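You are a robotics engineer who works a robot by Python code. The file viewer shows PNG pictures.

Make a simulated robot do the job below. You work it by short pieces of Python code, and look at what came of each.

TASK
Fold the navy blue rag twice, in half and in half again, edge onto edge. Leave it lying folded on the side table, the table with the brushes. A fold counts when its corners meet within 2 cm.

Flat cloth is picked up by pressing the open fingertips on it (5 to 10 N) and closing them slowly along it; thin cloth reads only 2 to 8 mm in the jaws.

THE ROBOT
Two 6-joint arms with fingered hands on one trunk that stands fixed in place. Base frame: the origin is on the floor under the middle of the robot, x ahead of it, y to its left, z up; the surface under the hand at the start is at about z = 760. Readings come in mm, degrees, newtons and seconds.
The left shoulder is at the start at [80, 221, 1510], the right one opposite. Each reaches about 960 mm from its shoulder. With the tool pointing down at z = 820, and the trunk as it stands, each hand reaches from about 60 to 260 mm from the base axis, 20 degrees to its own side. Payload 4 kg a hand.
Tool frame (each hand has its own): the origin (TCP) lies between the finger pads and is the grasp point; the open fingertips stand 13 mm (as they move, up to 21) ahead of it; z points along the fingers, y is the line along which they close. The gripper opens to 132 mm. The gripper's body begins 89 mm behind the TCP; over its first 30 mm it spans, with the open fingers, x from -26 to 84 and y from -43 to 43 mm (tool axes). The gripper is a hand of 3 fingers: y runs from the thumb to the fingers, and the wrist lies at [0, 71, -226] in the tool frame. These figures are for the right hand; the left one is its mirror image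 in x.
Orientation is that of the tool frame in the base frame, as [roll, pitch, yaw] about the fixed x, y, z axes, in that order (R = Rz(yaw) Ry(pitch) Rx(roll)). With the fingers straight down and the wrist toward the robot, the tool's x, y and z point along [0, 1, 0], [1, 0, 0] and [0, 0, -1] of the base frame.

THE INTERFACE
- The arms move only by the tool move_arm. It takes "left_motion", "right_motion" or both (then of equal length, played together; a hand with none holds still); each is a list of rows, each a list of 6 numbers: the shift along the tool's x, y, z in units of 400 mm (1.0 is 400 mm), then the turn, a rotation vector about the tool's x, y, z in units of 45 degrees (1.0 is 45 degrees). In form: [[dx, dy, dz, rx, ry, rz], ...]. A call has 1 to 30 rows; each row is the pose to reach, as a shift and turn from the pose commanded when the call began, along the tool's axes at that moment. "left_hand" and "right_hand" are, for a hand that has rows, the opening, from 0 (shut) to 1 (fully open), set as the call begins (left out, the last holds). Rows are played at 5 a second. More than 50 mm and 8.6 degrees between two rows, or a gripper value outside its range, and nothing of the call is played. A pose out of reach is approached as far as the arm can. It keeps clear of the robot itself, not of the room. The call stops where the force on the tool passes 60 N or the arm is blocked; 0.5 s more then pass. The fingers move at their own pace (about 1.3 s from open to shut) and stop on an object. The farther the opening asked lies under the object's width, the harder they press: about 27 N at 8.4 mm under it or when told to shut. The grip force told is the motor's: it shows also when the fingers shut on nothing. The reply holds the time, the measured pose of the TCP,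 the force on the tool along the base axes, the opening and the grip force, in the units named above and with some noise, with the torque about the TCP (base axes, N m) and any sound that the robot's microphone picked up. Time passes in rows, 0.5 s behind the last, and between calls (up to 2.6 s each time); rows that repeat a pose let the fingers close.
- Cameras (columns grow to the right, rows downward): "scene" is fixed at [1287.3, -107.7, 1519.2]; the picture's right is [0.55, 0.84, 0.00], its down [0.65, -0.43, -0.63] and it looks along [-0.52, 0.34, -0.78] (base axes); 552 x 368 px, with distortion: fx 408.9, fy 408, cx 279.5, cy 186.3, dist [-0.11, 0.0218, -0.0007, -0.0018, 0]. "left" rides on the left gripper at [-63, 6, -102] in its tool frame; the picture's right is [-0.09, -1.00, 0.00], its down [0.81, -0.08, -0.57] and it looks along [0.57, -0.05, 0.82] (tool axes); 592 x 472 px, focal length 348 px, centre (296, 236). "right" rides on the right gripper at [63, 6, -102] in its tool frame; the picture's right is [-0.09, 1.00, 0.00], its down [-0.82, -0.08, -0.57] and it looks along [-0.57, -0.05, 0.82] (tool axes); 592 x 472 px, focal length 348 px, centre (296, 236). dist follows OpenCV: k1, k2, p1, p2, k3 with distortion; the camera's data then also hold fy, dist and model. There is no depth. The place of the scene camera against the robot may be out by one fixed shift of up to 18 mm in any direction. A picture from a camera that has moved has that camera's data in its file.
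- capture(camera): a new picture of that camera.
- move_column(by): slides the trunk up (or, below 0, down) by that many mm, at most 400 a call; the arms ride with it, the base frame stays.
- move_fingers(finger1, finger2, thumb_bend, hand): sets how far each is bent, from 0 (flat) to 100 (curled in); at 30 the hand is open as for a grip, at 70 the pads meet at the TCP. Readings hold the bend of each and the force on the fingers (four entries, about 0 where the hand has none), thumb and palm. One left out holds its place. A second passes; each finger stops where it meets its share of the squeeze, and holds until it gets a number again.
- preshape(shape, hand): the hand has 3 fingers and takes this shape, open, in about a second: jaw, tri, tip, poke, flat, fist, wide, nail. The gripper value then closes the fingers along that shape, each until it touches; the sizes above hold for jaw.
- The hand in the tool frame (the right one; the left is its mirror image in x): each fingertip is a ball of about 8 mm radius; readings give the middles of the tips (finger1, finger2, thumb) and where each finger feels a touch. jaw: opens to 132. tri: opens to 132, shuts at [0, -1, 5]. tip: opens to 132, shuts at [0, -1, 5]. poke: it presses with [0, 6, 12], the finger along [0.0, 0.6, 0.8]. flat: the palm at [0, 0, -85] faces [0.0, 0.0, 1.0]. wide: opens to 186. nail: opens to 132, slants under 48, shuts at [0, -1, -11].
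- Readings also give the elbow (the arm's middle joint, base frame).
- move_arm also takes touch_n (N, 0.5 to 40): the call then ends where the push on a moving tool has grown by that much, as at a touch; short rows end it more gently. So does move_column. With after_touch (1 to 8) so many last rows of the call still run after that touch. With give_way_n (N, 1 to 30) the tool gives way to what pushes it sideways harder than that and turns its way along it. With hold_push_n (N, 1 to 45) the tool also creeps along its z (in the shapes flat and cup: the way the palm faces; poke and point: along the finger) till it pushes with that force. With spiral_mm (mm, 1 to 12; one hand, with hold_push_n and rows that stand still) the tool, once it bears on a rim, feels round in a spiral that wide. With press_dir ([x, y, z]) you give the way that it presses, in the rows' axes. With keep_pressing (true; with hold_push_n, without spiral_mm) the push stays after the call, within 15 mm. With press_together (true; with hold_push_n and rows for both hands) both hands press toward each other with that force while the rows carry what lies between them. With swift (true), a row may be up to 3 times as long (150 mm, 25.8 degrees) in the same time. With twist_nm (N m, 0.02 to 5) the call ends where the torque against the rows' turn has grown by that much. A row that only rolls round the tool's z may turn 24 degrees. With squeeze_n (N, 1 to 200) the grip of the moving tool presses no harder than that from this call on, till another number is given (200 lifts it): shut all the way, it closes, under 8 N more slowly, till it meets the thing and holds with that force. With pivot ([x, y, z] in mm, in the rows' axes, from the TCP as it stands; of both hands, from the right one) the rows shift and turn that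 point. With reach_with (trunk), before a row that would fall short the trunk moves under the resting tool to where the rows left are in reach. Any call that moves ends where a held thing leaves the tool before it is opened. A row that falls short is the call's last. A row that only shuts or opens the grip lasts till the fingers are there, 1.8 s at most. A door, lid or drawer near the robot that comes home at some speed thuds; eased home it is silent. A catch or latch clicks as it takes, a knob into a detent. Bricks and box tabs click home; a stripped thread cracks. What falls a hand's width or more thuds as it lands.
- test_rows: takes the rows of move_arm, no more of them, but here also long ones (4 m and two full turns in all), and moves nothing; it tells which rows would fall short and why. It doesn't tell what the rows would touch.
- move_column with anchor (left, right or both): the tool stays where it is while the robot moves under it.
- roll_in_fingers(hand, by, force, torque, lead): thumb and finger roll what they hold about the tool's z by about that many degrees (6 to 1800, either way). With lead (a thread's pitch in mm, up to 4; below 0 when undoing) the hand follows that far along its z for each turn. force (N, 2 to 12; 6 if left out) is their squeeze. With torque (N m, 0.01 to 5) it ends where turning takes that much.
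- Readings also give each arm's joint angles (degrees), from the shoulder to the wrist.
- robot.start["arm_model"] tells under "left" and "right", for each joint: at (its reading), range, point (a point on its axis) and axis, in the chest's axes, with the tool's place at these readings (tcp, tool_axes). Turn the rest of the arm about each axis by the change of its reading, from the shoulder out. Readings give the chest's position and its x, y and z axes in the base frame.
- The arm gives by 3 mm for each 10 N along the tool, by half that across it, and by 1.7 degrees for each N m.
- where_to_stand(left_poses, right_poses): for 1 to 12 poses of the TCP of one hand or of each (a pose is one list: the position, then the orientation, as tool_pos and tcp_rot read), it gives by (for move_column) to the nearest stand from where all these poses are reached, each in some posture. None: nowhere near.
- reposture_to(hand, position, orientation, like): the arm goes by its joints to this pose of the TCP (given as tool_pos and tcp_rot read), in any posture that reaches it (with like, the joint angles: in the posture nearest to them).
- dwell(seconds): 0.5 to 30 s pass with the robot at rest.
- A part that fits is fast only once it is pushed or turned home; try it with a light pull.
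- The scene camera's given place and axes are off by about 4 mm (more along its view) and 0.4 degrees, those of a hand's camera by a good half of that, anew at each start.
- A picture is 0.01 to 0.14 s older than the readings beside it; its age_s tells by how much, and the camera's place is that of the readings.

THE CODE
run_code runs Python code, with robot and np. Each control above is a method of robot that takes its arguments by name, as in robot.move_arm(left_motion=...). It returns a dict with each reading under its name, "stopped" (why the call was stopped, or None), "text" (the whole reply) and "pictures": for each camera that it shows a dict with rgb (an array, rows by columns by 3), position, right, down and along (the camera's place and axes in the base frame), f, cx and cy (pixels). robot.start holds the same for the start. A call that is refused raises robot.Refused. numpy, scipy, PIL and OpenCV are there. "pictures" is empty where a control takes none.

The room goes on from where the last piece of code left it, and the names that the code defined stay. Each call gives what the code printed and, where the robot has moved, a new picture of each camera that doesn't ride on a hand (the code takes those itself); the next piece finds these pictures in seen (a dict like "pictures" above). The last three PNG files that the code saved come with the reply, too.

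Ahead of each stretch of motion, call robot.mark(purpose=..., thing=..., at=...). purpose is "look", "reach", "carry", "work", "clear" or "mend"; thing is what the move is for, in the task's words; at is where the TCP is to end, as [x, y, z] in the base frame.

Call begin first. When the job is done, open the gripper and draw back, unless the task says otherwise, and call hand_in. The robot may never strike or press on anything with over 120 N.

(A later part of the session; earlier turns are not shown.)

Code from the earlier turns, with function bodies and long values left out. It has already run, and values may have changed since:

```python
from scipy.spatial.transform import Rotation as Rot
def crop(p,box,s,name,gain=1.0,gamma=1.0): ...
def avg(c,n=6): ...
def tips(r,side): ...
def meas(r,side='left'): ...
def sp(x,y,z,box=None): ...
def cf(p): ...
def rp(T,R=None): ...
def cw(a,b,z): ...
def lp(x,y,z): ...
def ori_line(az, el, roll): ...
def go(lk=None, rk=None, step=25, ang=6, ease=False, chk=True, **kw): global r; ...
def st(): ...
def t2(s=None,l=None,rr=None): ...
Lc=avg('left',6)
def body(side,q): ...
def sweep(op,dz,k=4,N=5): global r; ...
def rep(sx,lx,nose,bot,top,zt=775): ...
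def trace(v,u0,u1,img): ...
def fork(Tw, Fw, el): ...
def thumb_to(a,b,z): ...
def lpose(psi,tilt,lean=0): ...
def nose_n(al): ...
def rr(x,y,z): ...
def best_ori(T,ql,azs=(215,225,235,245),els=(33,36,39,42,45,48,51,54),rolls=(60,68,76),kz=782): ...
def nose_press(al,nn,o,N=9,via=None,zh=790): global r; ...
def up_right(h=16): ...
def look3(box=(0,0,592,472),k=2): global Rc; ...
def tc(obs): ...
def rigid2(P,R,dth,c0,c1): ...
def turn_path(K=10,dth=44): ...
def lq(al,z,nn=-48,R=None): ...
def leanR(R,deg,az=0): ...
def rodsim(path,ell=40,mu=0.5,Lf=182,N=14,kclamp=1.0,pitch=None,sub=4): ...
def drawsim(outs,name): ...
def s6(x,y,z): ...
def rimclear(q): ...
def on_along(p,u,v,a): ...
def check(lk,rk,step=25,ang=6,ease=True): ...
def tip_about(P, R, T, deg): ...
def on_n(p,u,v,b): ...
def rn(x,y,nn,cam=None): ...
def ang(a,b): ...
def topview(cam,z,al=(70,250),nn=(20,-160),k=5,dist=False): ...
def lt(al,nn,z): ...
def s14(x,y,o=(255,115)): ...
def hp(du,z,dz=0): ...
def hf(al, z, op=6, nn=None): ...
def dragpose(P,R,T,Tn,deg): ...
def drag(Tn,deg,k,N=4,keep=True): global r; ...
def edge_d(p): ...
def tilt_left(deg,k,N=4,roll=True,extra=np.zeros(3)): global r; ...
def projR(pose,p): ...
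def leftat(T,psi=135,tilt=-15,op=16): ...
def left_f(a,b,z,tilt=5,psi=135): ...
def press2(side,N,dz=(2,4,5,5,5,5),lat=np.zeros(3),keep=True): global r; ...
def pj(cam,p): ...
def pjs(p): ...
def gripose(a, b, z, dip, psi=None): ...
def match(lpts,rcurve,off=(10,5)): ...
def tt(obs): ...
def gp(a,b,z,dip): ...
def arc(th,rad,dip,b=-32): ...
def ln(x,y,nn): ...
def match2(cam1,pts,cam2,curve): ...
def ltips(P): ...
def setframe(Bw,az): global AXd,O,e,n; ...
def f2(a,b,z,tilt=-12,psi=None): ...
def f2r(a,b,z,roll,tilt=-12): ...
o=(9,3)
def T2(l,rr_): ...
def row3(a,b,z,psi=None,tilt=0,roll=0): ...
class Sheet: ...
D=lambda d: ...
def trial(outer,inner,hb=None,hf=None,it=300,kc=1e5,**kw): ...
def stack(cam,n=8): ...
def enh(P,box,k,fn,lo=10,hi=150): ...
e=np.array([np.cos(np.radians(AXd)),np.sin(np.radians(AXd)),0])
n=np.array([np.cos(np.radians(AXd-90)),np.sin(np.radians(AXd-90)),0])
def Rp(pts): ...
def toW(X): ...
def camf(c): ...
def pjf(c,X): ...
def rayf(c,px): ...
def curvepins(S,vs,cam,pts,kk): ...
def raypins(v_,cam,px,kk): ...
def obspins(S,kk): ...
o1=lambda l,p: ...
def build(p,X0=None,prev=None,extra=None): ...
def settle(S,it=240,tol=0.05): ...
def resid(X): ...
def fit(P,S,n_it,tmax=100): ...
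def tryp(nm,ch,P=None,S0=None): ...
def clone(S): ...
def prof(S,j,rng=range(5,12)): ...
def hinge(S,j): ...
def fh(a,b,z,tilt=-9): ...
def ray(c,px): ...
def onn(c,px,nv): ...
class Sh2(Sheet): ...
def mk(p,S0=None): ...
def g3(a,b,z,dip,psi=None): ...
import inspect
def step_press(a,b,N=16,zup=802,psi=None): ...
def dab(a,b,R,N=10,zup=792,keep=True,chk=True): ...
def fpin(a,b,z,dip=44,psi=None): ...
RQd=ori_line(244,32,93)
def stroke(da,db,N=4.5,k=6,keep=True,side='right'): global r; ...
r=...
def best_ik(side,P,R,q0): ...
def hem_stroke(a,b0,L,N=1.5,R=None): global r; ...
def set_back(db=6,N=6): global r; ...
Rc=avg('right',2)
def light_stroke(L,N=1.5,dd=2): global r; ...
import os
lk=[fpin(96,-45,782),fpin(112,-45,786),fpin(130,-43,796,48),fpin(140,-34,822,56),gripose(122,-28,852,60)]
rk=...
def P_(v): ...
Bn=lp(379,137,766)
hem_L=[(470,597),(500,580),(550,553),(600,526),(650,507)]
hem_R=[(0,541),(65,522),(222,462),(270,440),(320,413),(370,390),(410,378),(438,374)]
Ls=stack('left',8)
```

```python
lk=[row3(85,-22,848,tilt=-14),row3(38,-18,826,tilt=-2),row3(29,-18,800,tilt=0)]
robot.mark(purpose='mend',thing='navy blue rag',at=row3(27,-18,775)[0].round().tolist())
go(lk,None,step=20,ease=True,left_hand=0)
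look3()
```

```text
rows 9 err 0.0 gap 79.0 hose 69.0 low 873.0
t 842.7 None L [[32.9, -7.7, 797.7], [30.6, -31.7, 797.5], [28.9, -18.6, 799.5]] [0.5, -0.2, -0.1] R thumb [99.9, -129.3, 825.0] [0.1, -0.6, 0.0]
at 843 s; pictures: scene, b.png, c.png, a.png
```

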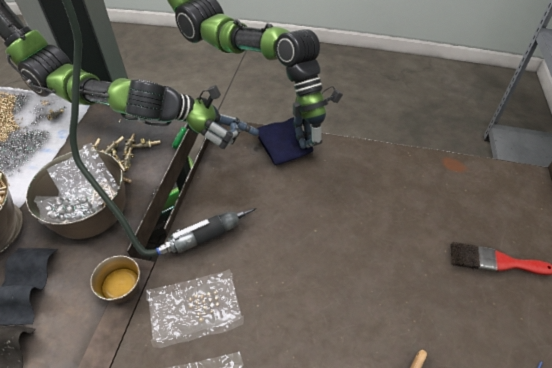

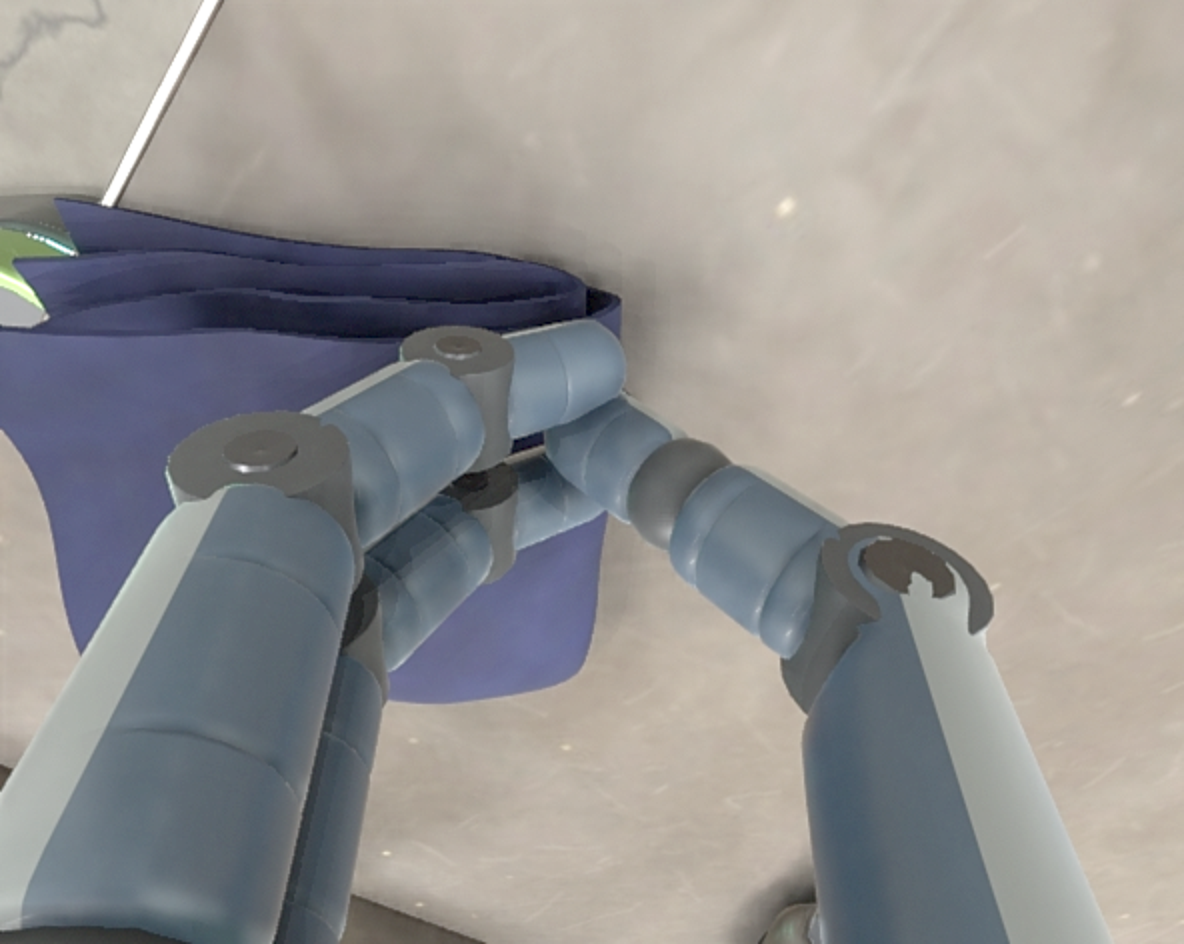

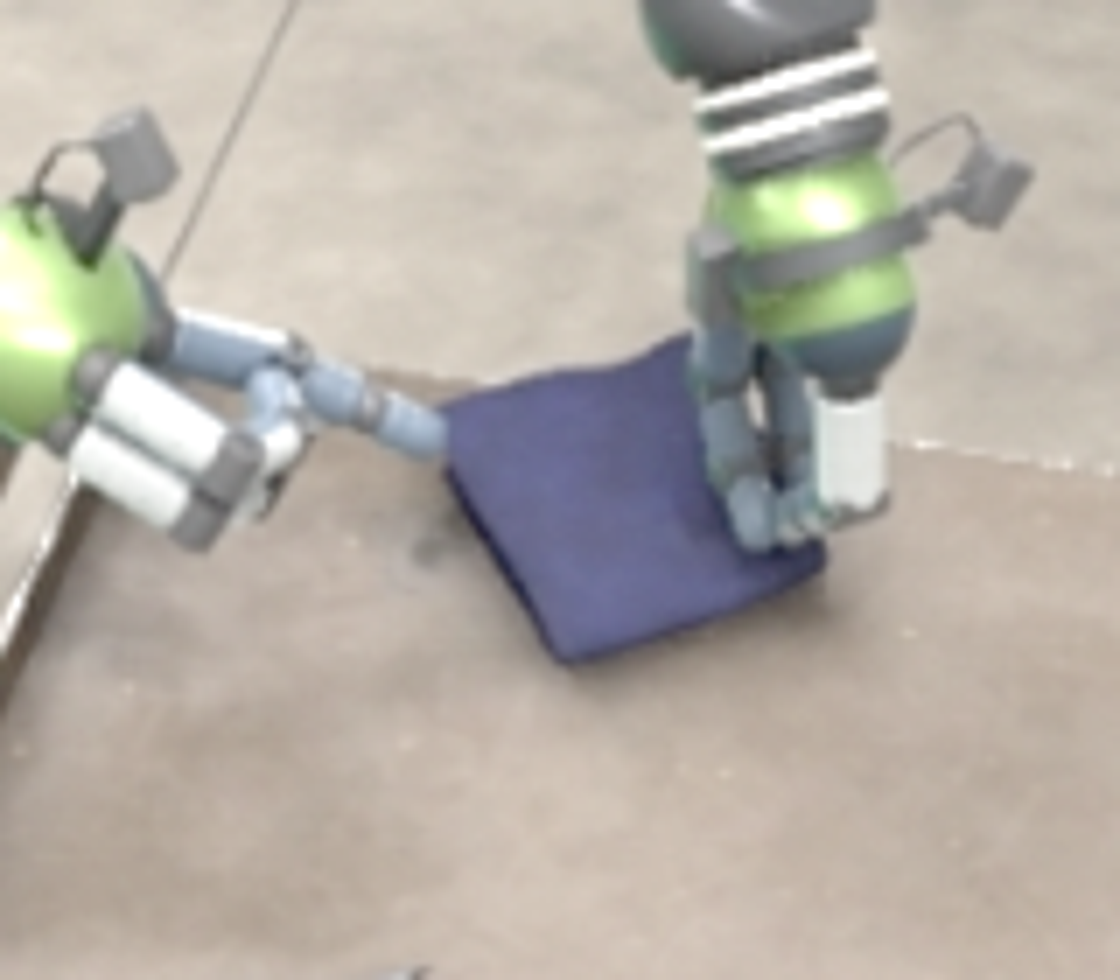

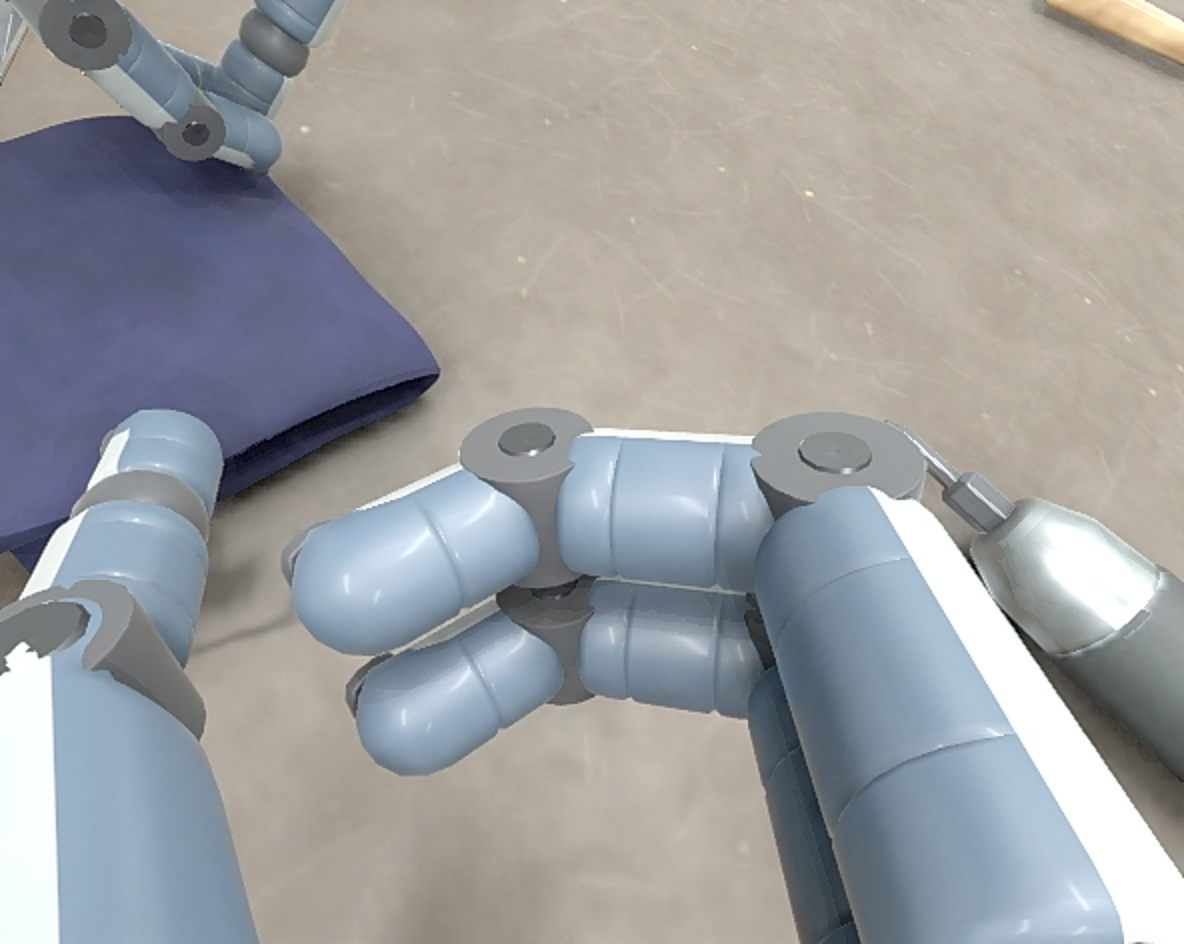

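```python
print(lp(621,300,777),lp(585,288,775))
press2('left',12,dz=(6,12,18,22,23,23,23),lat=-3*e)
Lc=avg('left',2); crop(Lc,(0,0,592,472),2,'d.png',1.25,0.62)
robot.mark(purpose='mend',thing='navy blue rag',at=row3(-1,-18,775)[0].round().tolist())
P,R=meas(r,'left'); dn=(R.T@np.array([0,0,-1.])); v=-28*e
f=[0.06,0.18,0.34,0.5,0.66,0.82,0.94,1,1]
r=robot.move_arm(hold_push_n=12,press_dir=dn.tolist(),keep_pressing=True,left_motion=[list((R.T@v*x)/400)+[0,0,0] for x in f]); st()
look3()
```

```text
[ 26.2  -3.5 777. ] [ 33.2  -2.5 775. ]
t 844.4 None L [[26.6, -4.6, 773.9], [24.3, -29.1, 772.2], [26.3, -16.0, 775.4]] [-1.7, 0.4, 13.6] R thumb [99.9, -129.3, 825.8] [1.2, -0.5, -0.4]
t 846.6 None L [[-0.8, -5.0, 772.7], [-3.1, -29.5, 771.0], [-1.1, -16.4, 774.2]] [-1.5, -0.2, 13.1] R thumb [100.4, -129.2, 826.1] [-0.5, -0.4, 0.0]
at 847 s; pictures: scene, b.png, c.png, a.png
```

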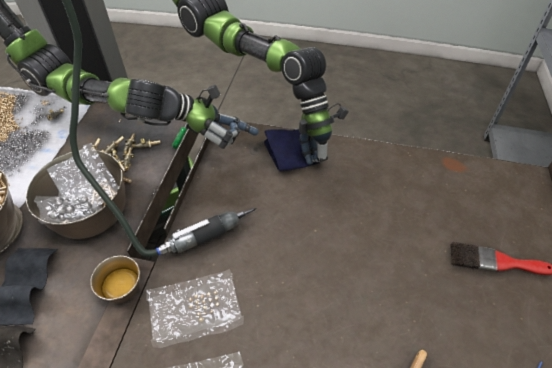

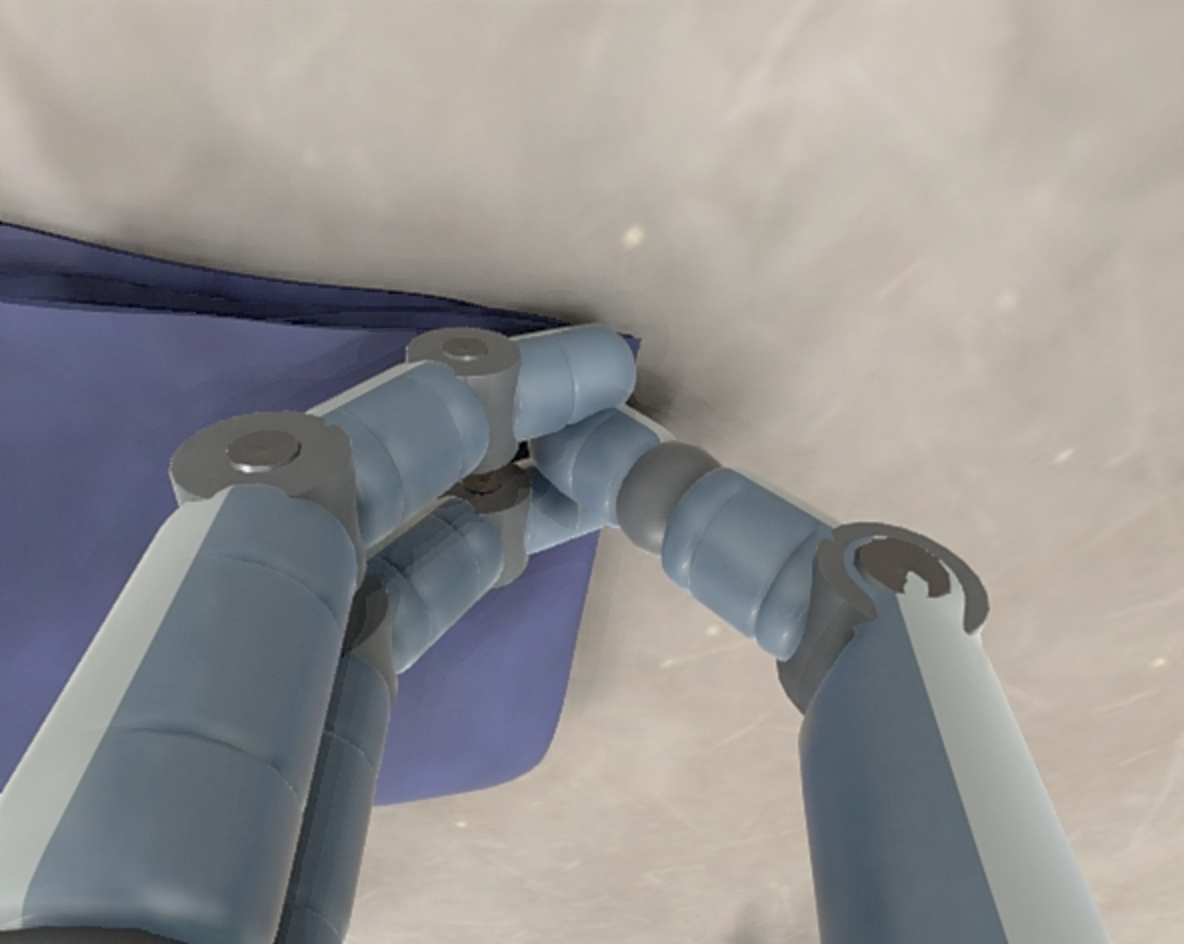

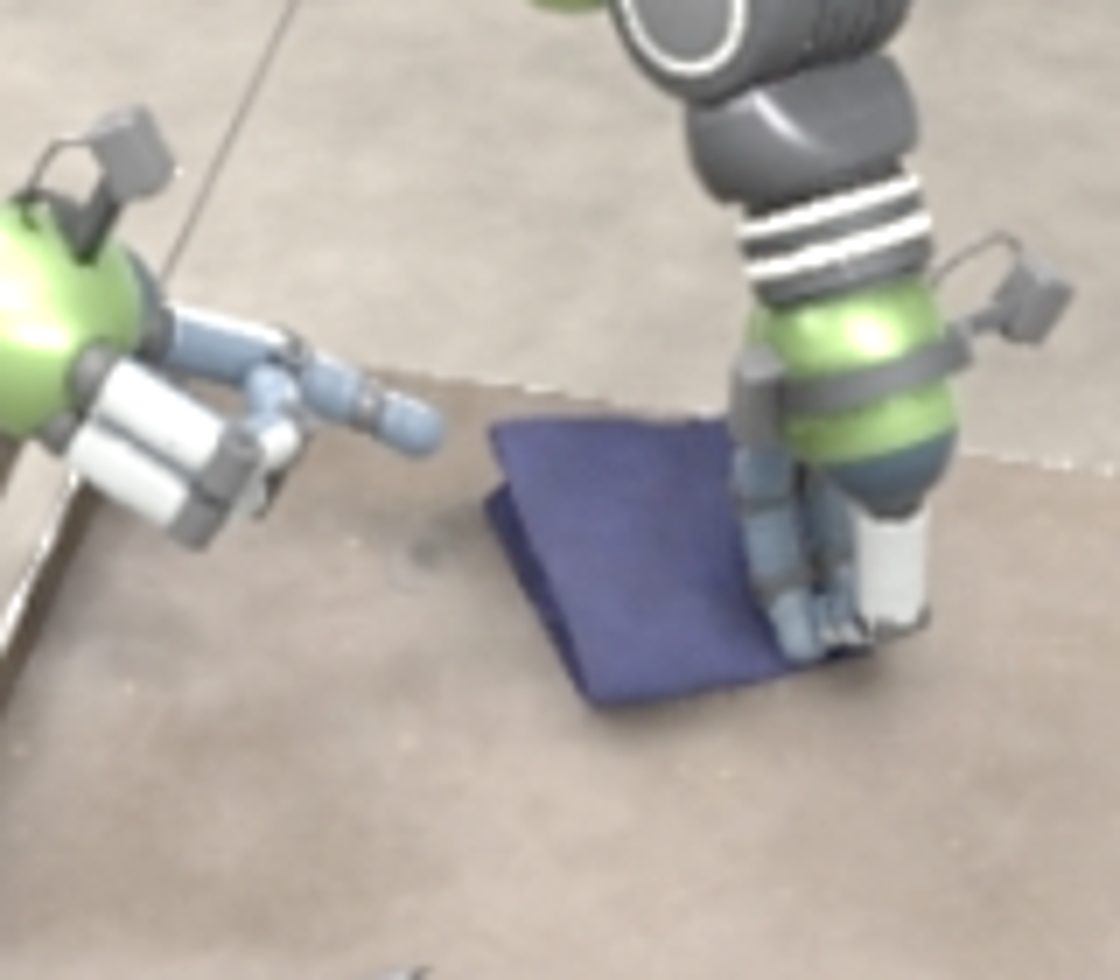

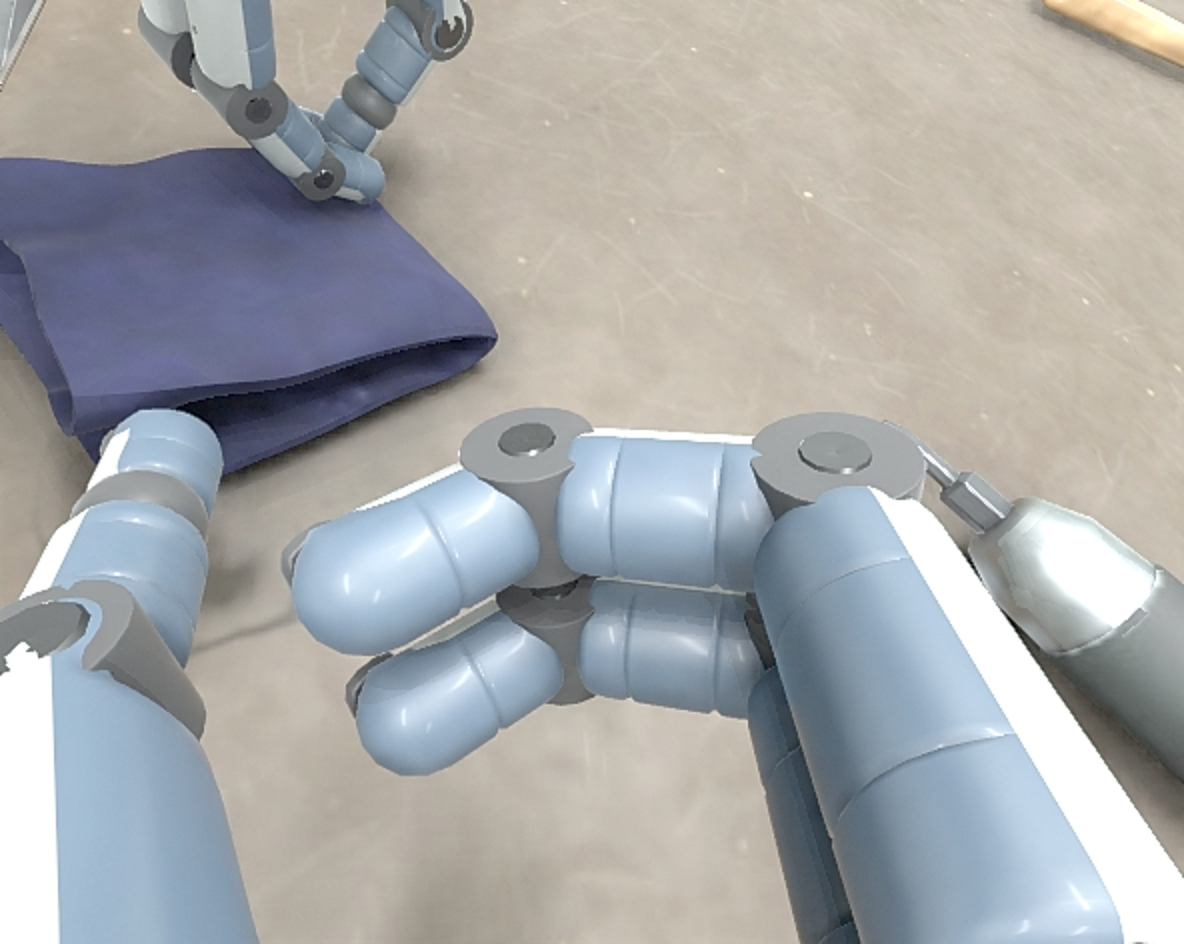

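```python
print('NR',t2(s=(490,428),rr=(72+9,435+3)),'NL',cf(sp(483,505,764)))
print('J',t2(s=(597,708),rr=(497+9,340+3)))
print('base hem',[rr(x,y,763).tolist() for x,y in ((224,474),(300,442),(400,400),(470,370))],'base end',rr(78,437,765),rr(97,465,765))
print('B edge',[lp(x,y,z).tolist() for x,y,z in ((0,222,766),(150,257,762),(300,283,762),(450,298,762))])
print('nose',[lp(x,y,z).tolist() for x,y,z in ((641,340,765),(600,530,767),(575,640,771),(550,750,773))])
print('C edge',[lp(0,303,z).tolist() for z in (775,785,795)])
Rs=stack('right',8); enh(Rs,(0,60,260,250),5,'a.png',10,170)
```

```text
NR ([111.9, -97.1, 802.7], 1.5) NL [114.1 -98.9 764. ]
J ([-0.8, -108.0, 771.6], 0.6)
base hem [[89.3, -99.1, 763.0], [67.9, -101.1, 763.0], [36.2, -104.2, 763.0], [11.1, -106.4, 763.0]] base end [112.9 -70.7 765. ] [112.9 -80.9 765. ]
B edge [[91.5, 7.2, 766.0], [72.6, 2.2, 762.0], [49.0, -0.1, 762.0], [24.1, -0.6, 762.0]]
nose [[-8.9, -4.0, 765.0], [-5.8, -45.1, 767.0], [-2.9, -73.6, 771.0], [0.4, -112.1, 773.0]]
C edge [[89.0, -2.1, 775.0], [80.8, 2.6, 785.0], [72.5, 7.2, 795.0]]
at 847 s; pictures: a.png
```

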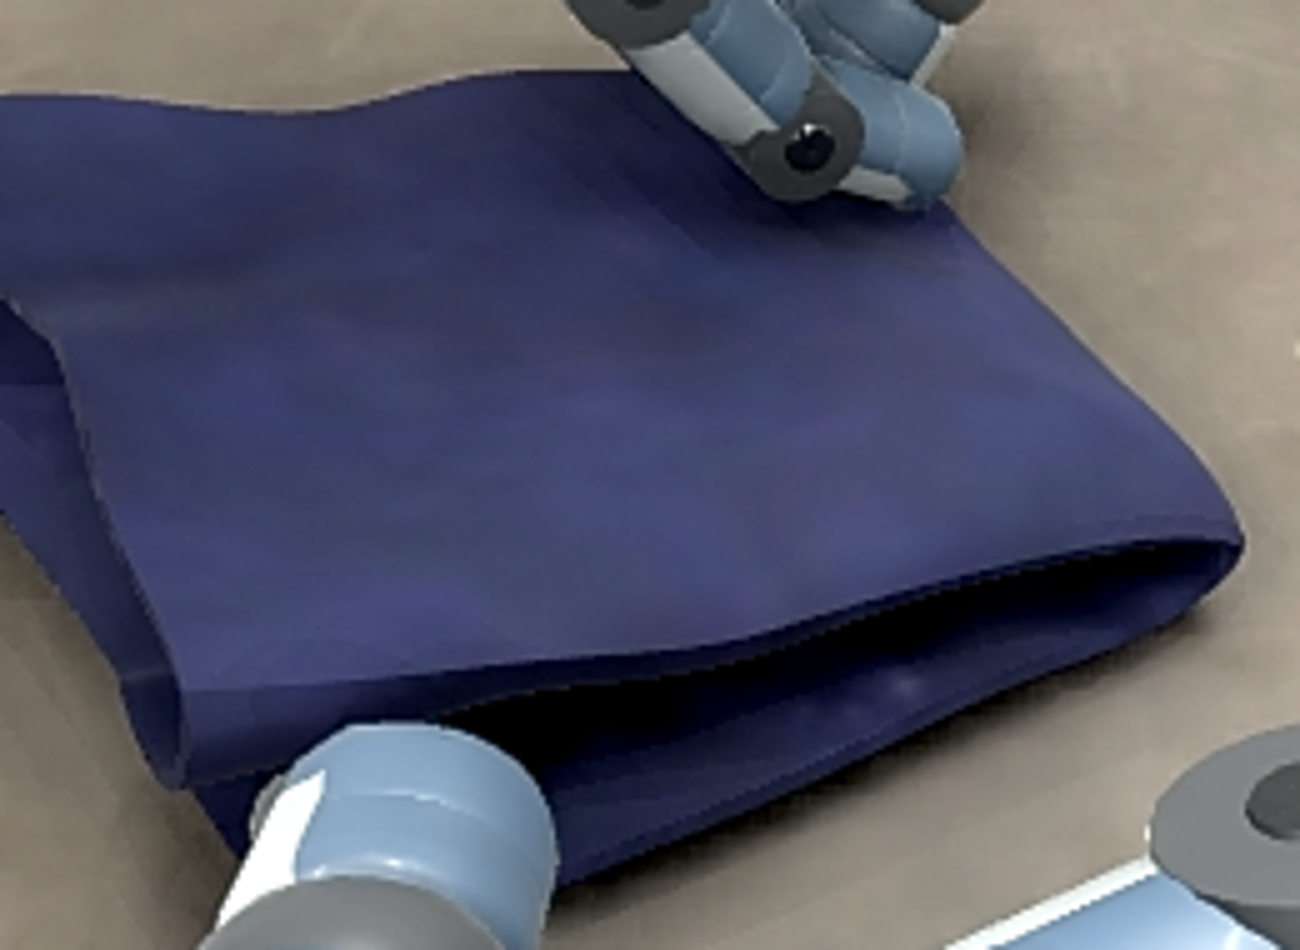

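```python
NRw=cw(111.9,-97.1,802.7); NLw=cw(114.1,-98.9,764); Jw=cw(-0.8,-108,771.6); Nw=cw(-8.9,-4,765)
setframe(cw(105,7,0),168.3)
print(cf(NRw),cf(NLw),cf(Jw),cf(Nw)); st()
hemR=[(80,432),(160,405),(215,395),(290,383),(370,357),(440,338),(497,340)]
for x,y in hemR: print(onn(Rc,(x+9,y+3),-105),end=' ')
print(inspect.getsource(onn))
```

```text
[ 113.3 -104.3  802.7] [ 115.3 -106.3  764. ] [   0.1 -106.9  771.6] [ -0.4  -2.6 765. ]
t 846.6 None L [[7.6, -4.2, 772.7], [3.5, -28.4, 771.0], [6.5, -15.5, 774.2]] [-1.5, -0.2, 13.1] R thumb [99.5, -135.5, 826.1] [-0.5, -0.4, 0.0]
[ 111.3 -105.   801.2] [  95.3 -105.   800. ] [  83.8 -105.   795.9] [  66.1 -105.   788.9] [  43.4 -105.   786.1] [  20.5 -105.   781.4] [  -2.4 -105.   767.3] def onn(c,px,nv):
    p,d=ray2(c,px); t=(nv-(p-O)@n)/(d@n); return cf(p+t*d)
at 847 s; pictures: none, as the robot has not moved
```

```python
RQe=ori_line(236,32,93)
rk=[rp(cw(88,-108,824),RQe),rp(cw(83,-98,812),RQe),rp(cw(85,-98,790),RQe),rp(cw(94,-95,783),RQe),rp(cw(103,-92,781),RQe)]
robot.mark(purpose='work',thing='navy blue rag',at=rk[-1][0].round().tolist())
go(None,rk,step=8,ease=True)
look3()
```

```text
rows 13 err 0.0 gap 50.0 hose 75.0 low 871.0
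t 849.8 None L [[7.4, -4.1, 772.8], [3.3, -28.4, 771.1], [6.3, -15.5, 774.3]] [-1.7, 0.4, 11.9] R thumb [101.7, -92.6, 781.6] [1.1, 0.0, 0.4]
at 850 s; pictures: scene, b.png, c.png, a.png
```

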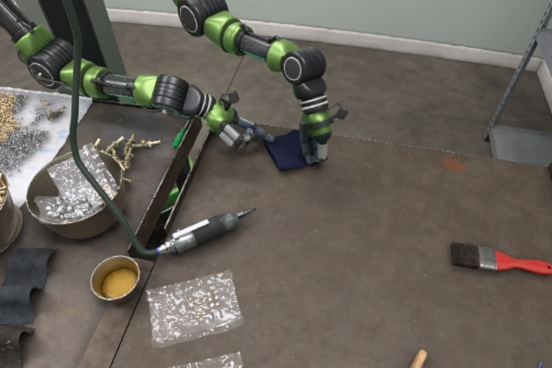

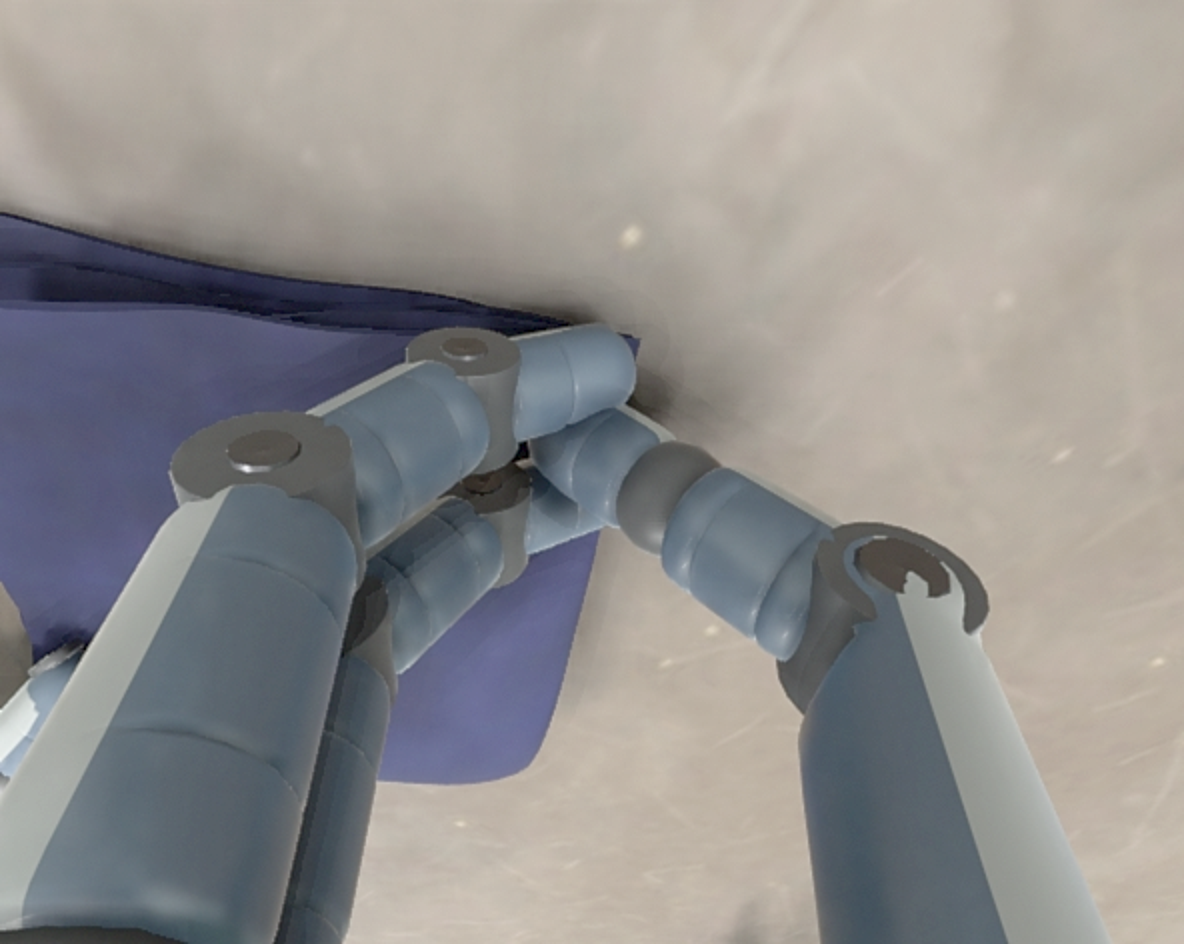

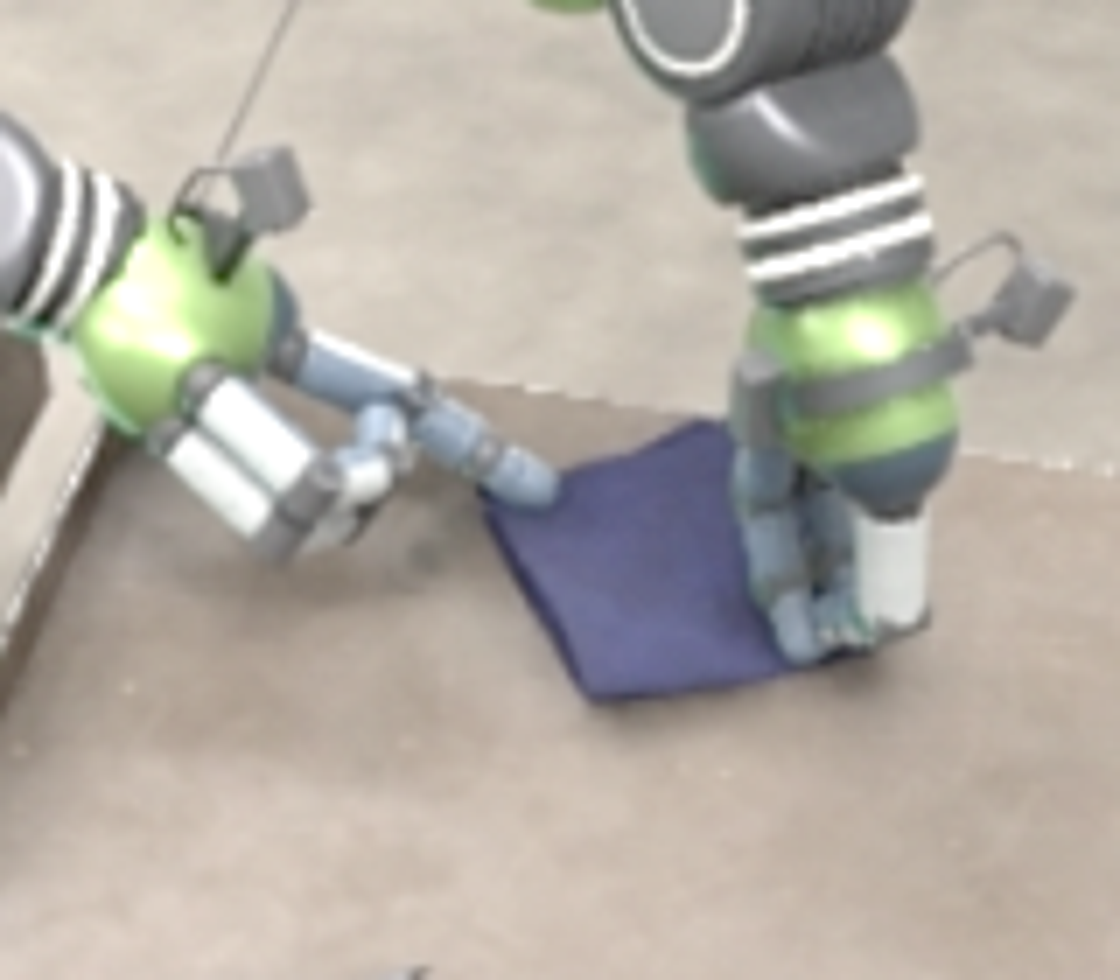

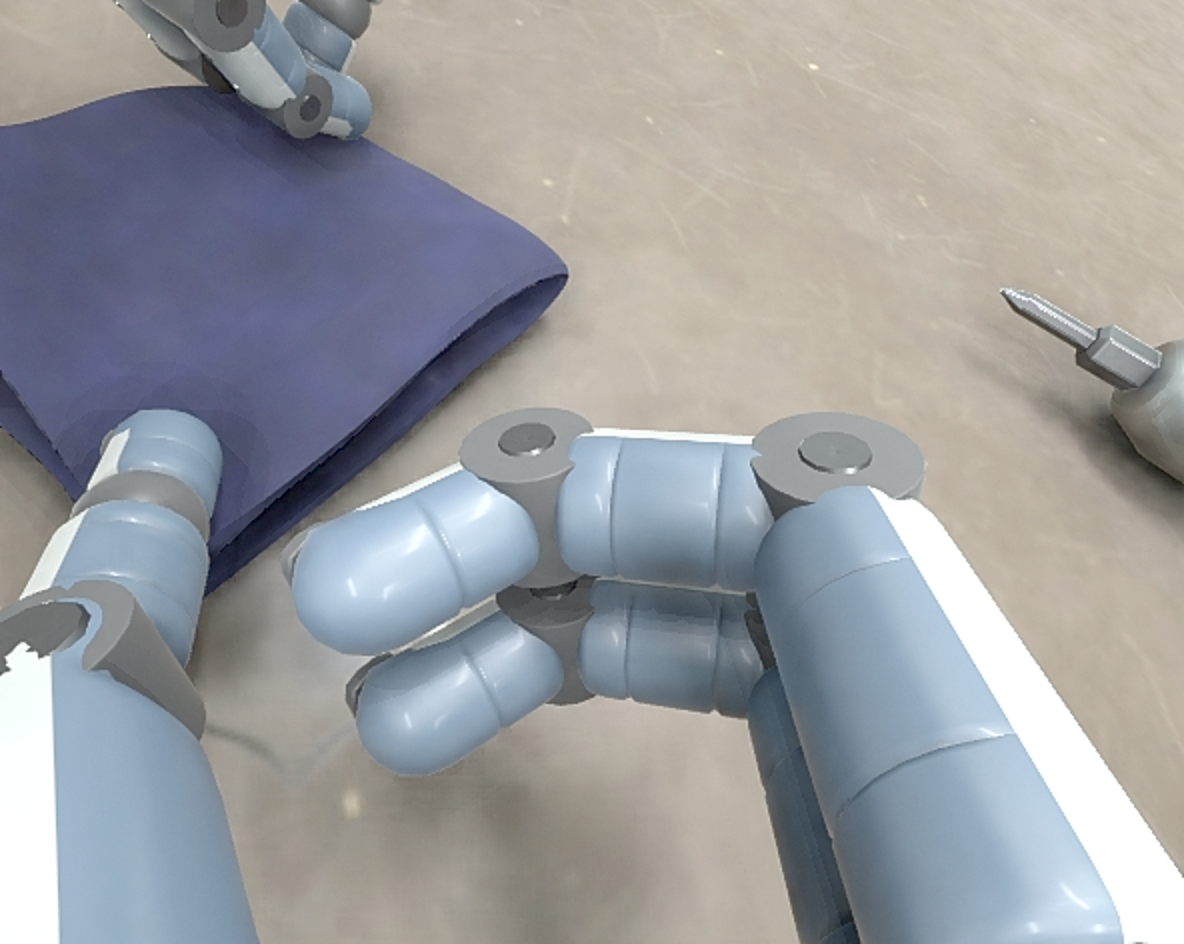

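```python
print('C end',rr(0,372,781),rr(80,490,776),'D/base end',rr(0,428,765),rr(72,497,765))
print('J',t2(s=(592,701),rr=(568+9,274+3)),'NL/NR scene',cf(sp(478,490,778)),cf(sp(484,520,764)))
print('flap hem',[rr(x,y,776).tolist() for x,y in ((210,553),(300,480),(400,388))],'base hem',[rr(x,y,763).tolist() for x,y in ((207,593),(310,513),(420,420))])
print('B edge',lp(0,212,766))
```

```text
C end [112.8 -57.8 781. ] [117.5 -83.4 776. ] D/base end [118.7 -55.1 765. ] [118.7 -76.5 765. ]
J ([2.3, -108.0, 773.4], 0.7) NL/NR scene [ 109.9 -109.8  778. ] [ 107.8 -108.6  764. ]
flap hem [[110.5, -108.2, 776.0], [90.1, -107.7, 776.0], [61.1, -104.9, 776.0]] base hem [[114.7, -108.3, 763.0], [90.5, -108.8, 763.0], [57.8, -108.0, 763.0]]
B edge [ 99.9   2.7 766. ]
at 850 s; pictures: none, as the robot has not moved
```

```python
rk=[rp(cw(100,-94,806),RQe),rp(cw(91,-97,817),RQe),rp(cw(81,-98,808),RQe),rp(cw(82,-98,778),RQe)]
robot.mark(purpose='work',thing='navy blue rag',at=rp(cw(103,-93,776),RQe)[0].round().tolist())
go(None,rk,step=12)
P,Rm=meas(r,'right'); dn=(Rm.T@np.array([0,0,-1.])); z=cf(tips(r,'right')[2])[2]; d0=max(z-776.3,0); v=20*e+5*n
f=[0,0.12,0.28,0.44,0.6,0.76,0.9,1,1]
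r=robot.move_arm(hold_push_n=1.2,press_dir=dn.tolist(),keep_pressing=True,right_motion=[list((Rm.T@v*x+dn*d0)/400)+[0,0,0] for x in f]); st()
look3()
```

```text
rows 8 err 0.0 gap 50.0 hose 125.0 low 872.0
t 852.4 None L [[7.4, -4.1, 772.8], [3.3, -28.4, 771.1], [6.3, -15.5, 774.3]] [-2.4, 0.3, 11.9] R thumb [82.2, -98.6, 778.8] [-0.3, 0.4, 0.7]
Traceback (most recent call last):
  File "code616", line 5, in <module>
    P,Rm=meas(r,'right'); dn=(Rm.T@np.array([0,0,-1.])); z=cf(tips(r,'right')[2])[2]; d0=max(z-776.3,0); v=20*e+5*n
                                                              ~~~~^^^^^^^^^^^
  File "code6", line 5, in tips
    return np.array(r[side+'_tool_pos'])+np.array(r[side+'_fingertips'])@Rm(r[side+'_tcp_rot']).T
                                                                         ~~^^^^^^^^^^^^^^^^^^^^
TypeError: 'numpy.ndarray' object is not callable
at 852 s; pictures: scene
```

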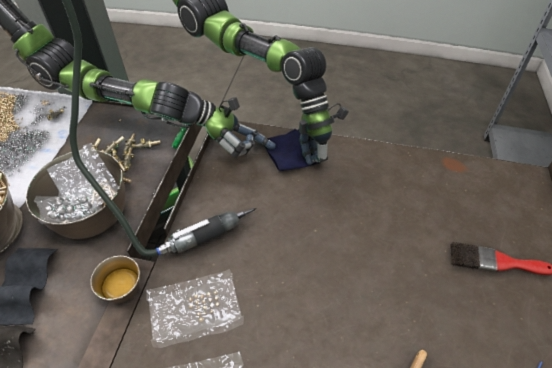

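```python
def Rm(rpy): return Rot.from_euler('xyz',rpy,degrees=True).as_matrix()
st()
def pull(v,N,z0=776.3,f=(0,0.12,0.28,0.44,0.6,0.76,0.9,1,1)):
    global r
    P,Rt=meas(r,'right'); dn=(Rt.T@np.array([0,0,-1.])); z=cf(tips(r,'right')[2])[2]; d0=max(z-z0,0)
    r=robot.move_arm(hold_push_n=N,press_dir=dn.tolist(),keep_pressing=True,right_motion=[list((Rt.T@v*x+dn*d0)/400)+[0,0,0] for x in f]); st()
pull(20*e+5*n,1.2)
look3()
```

```text
t 852.4 None L [[7.4, -4.1, 772.8], [3.3, -28.4, 771.1], [6.3, -15.5, 774.3]] [-2.4, 0.3, 11.9] R thumb [82.2, -98.6, 778.8] [-0.3, 0.4, 0.7]
t 854.6 None L [[7.3, -4.2, 772.7], [3.2, -28.5, 771.0], [6.2, -15.6, 774.2]] [-1.2, -0.2, 12.3] R thumb [99.8, -92.3, 779.4] [0.6, 0.7, 1.0]
at 855 s; pictures: scene, b.png, c.png, a.png
```

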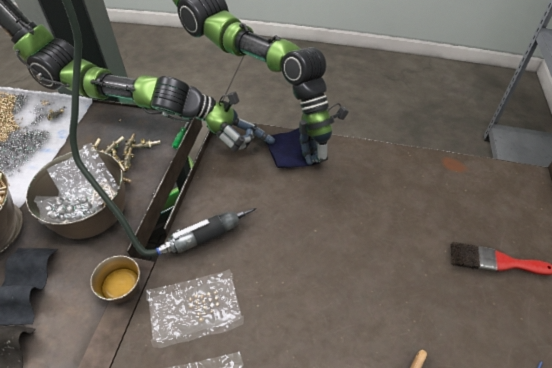

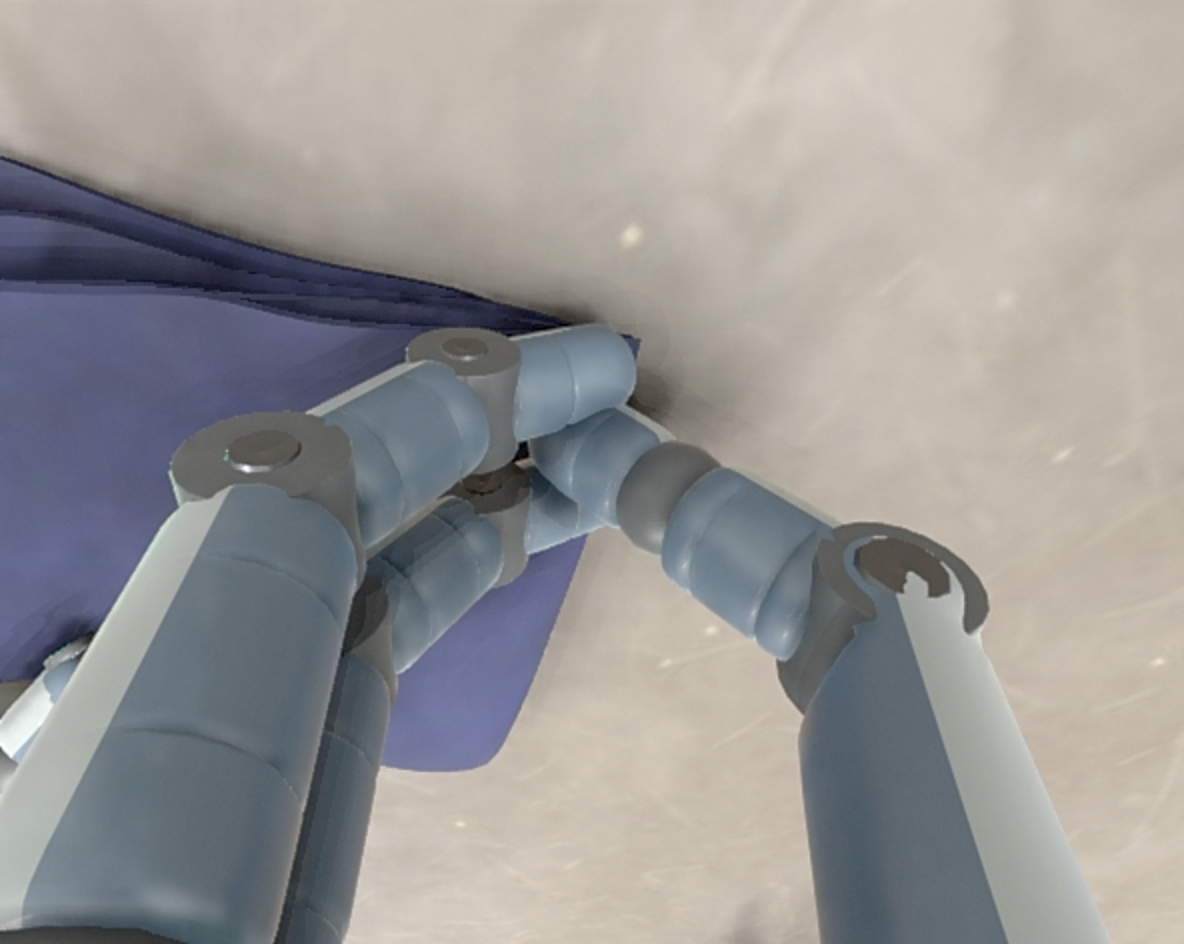

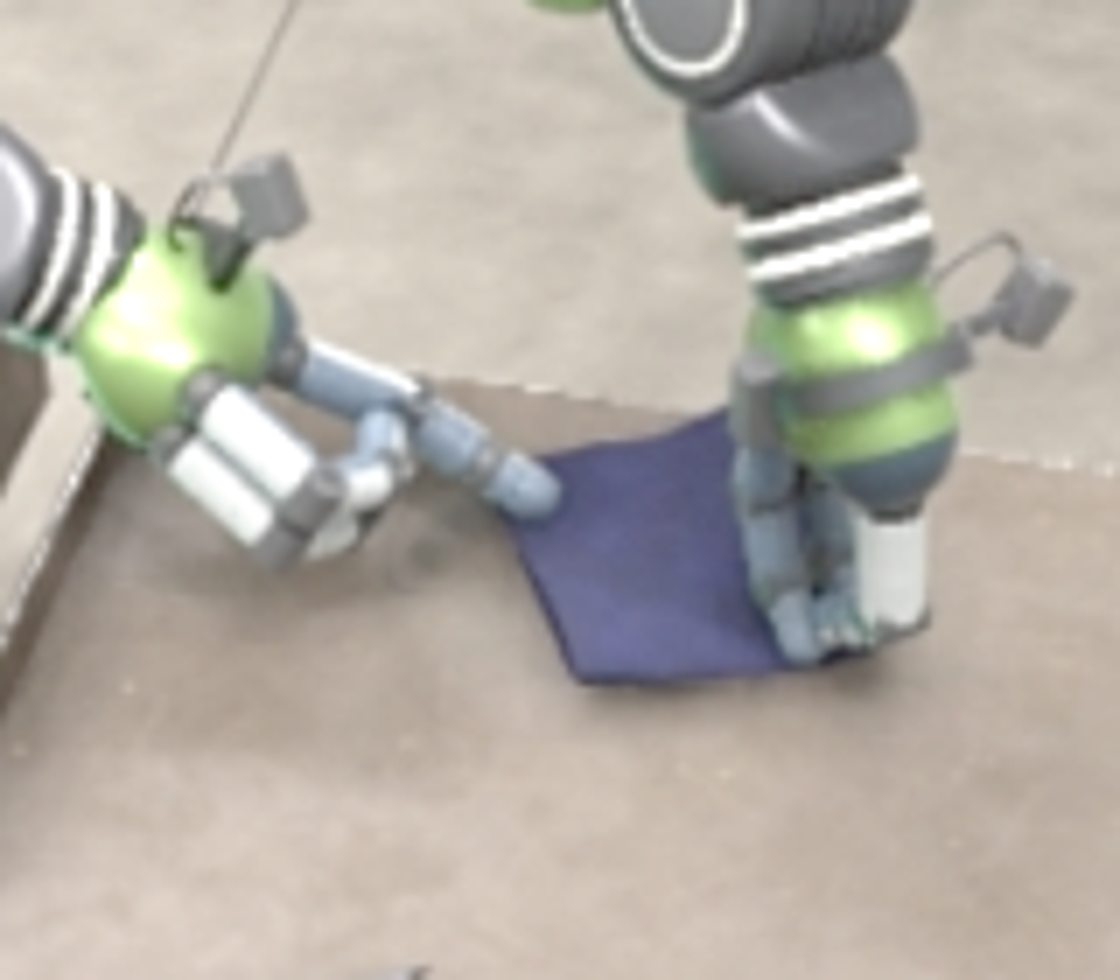

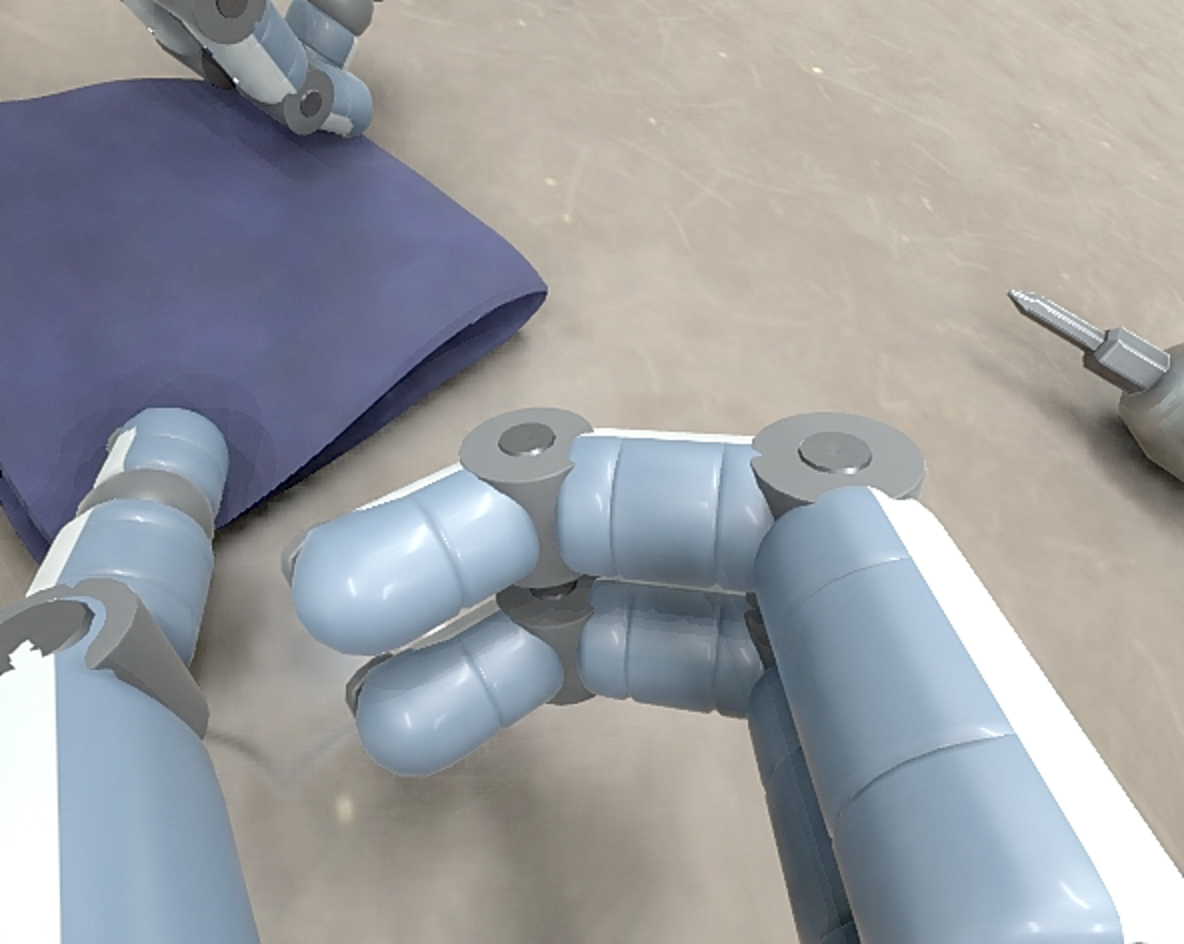

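```python
print('C end',rr(0,470,779),rr(42,535,779),'low end',rr(0,505,765),rr(42,565,765))
print('J',t2(s=(580,685),rr=(547+9,292+3)))
print('hem',[rr(x,y,772).tolist() for x,y in ((217,527),(300,467),(400,380))],'base hem',[rr(x,y,763).tolist() for x,y in ((270,497),(350,448),(450,380))])
print('nose L',[lp(x,y,z).tolist() for x,y,z in ((641,340,765),(585,542,767),(555,635,771),(520,715,773),(500,750,773))])
print('B edge',lp(0,156,766),lp(200,228,762))
```

```text
C end [122.1 -75.  779. ] [124.5 -89.6 779. ] low end [126.  -70.8 765. ] [128.  -85.7 765. ]
J ([10.9, -108.4, 773.4], 0.0)
hem [[104.4, -103.5, 772.0], [85.8, -103.7, 772.0], [56.7, -101.3, 772.0]] base hem [[92.0, -100.7, 763.0], [72.8, -102.7, 763.0], [43.5, -104.4, 763.0]]
nose L [[-0.8, -2.7, 765.0], [1.8, -47.5, 767.0], [4.7, -71.6, 771.0], [9.5, -98.2, 773.0], [12.9, -113.0, 773.0]]
B edge [ 97.2  11.1 766. ] [ 72.2   3.7 762. ]
at 855 s; pictures: none, as the robot has not moved
```

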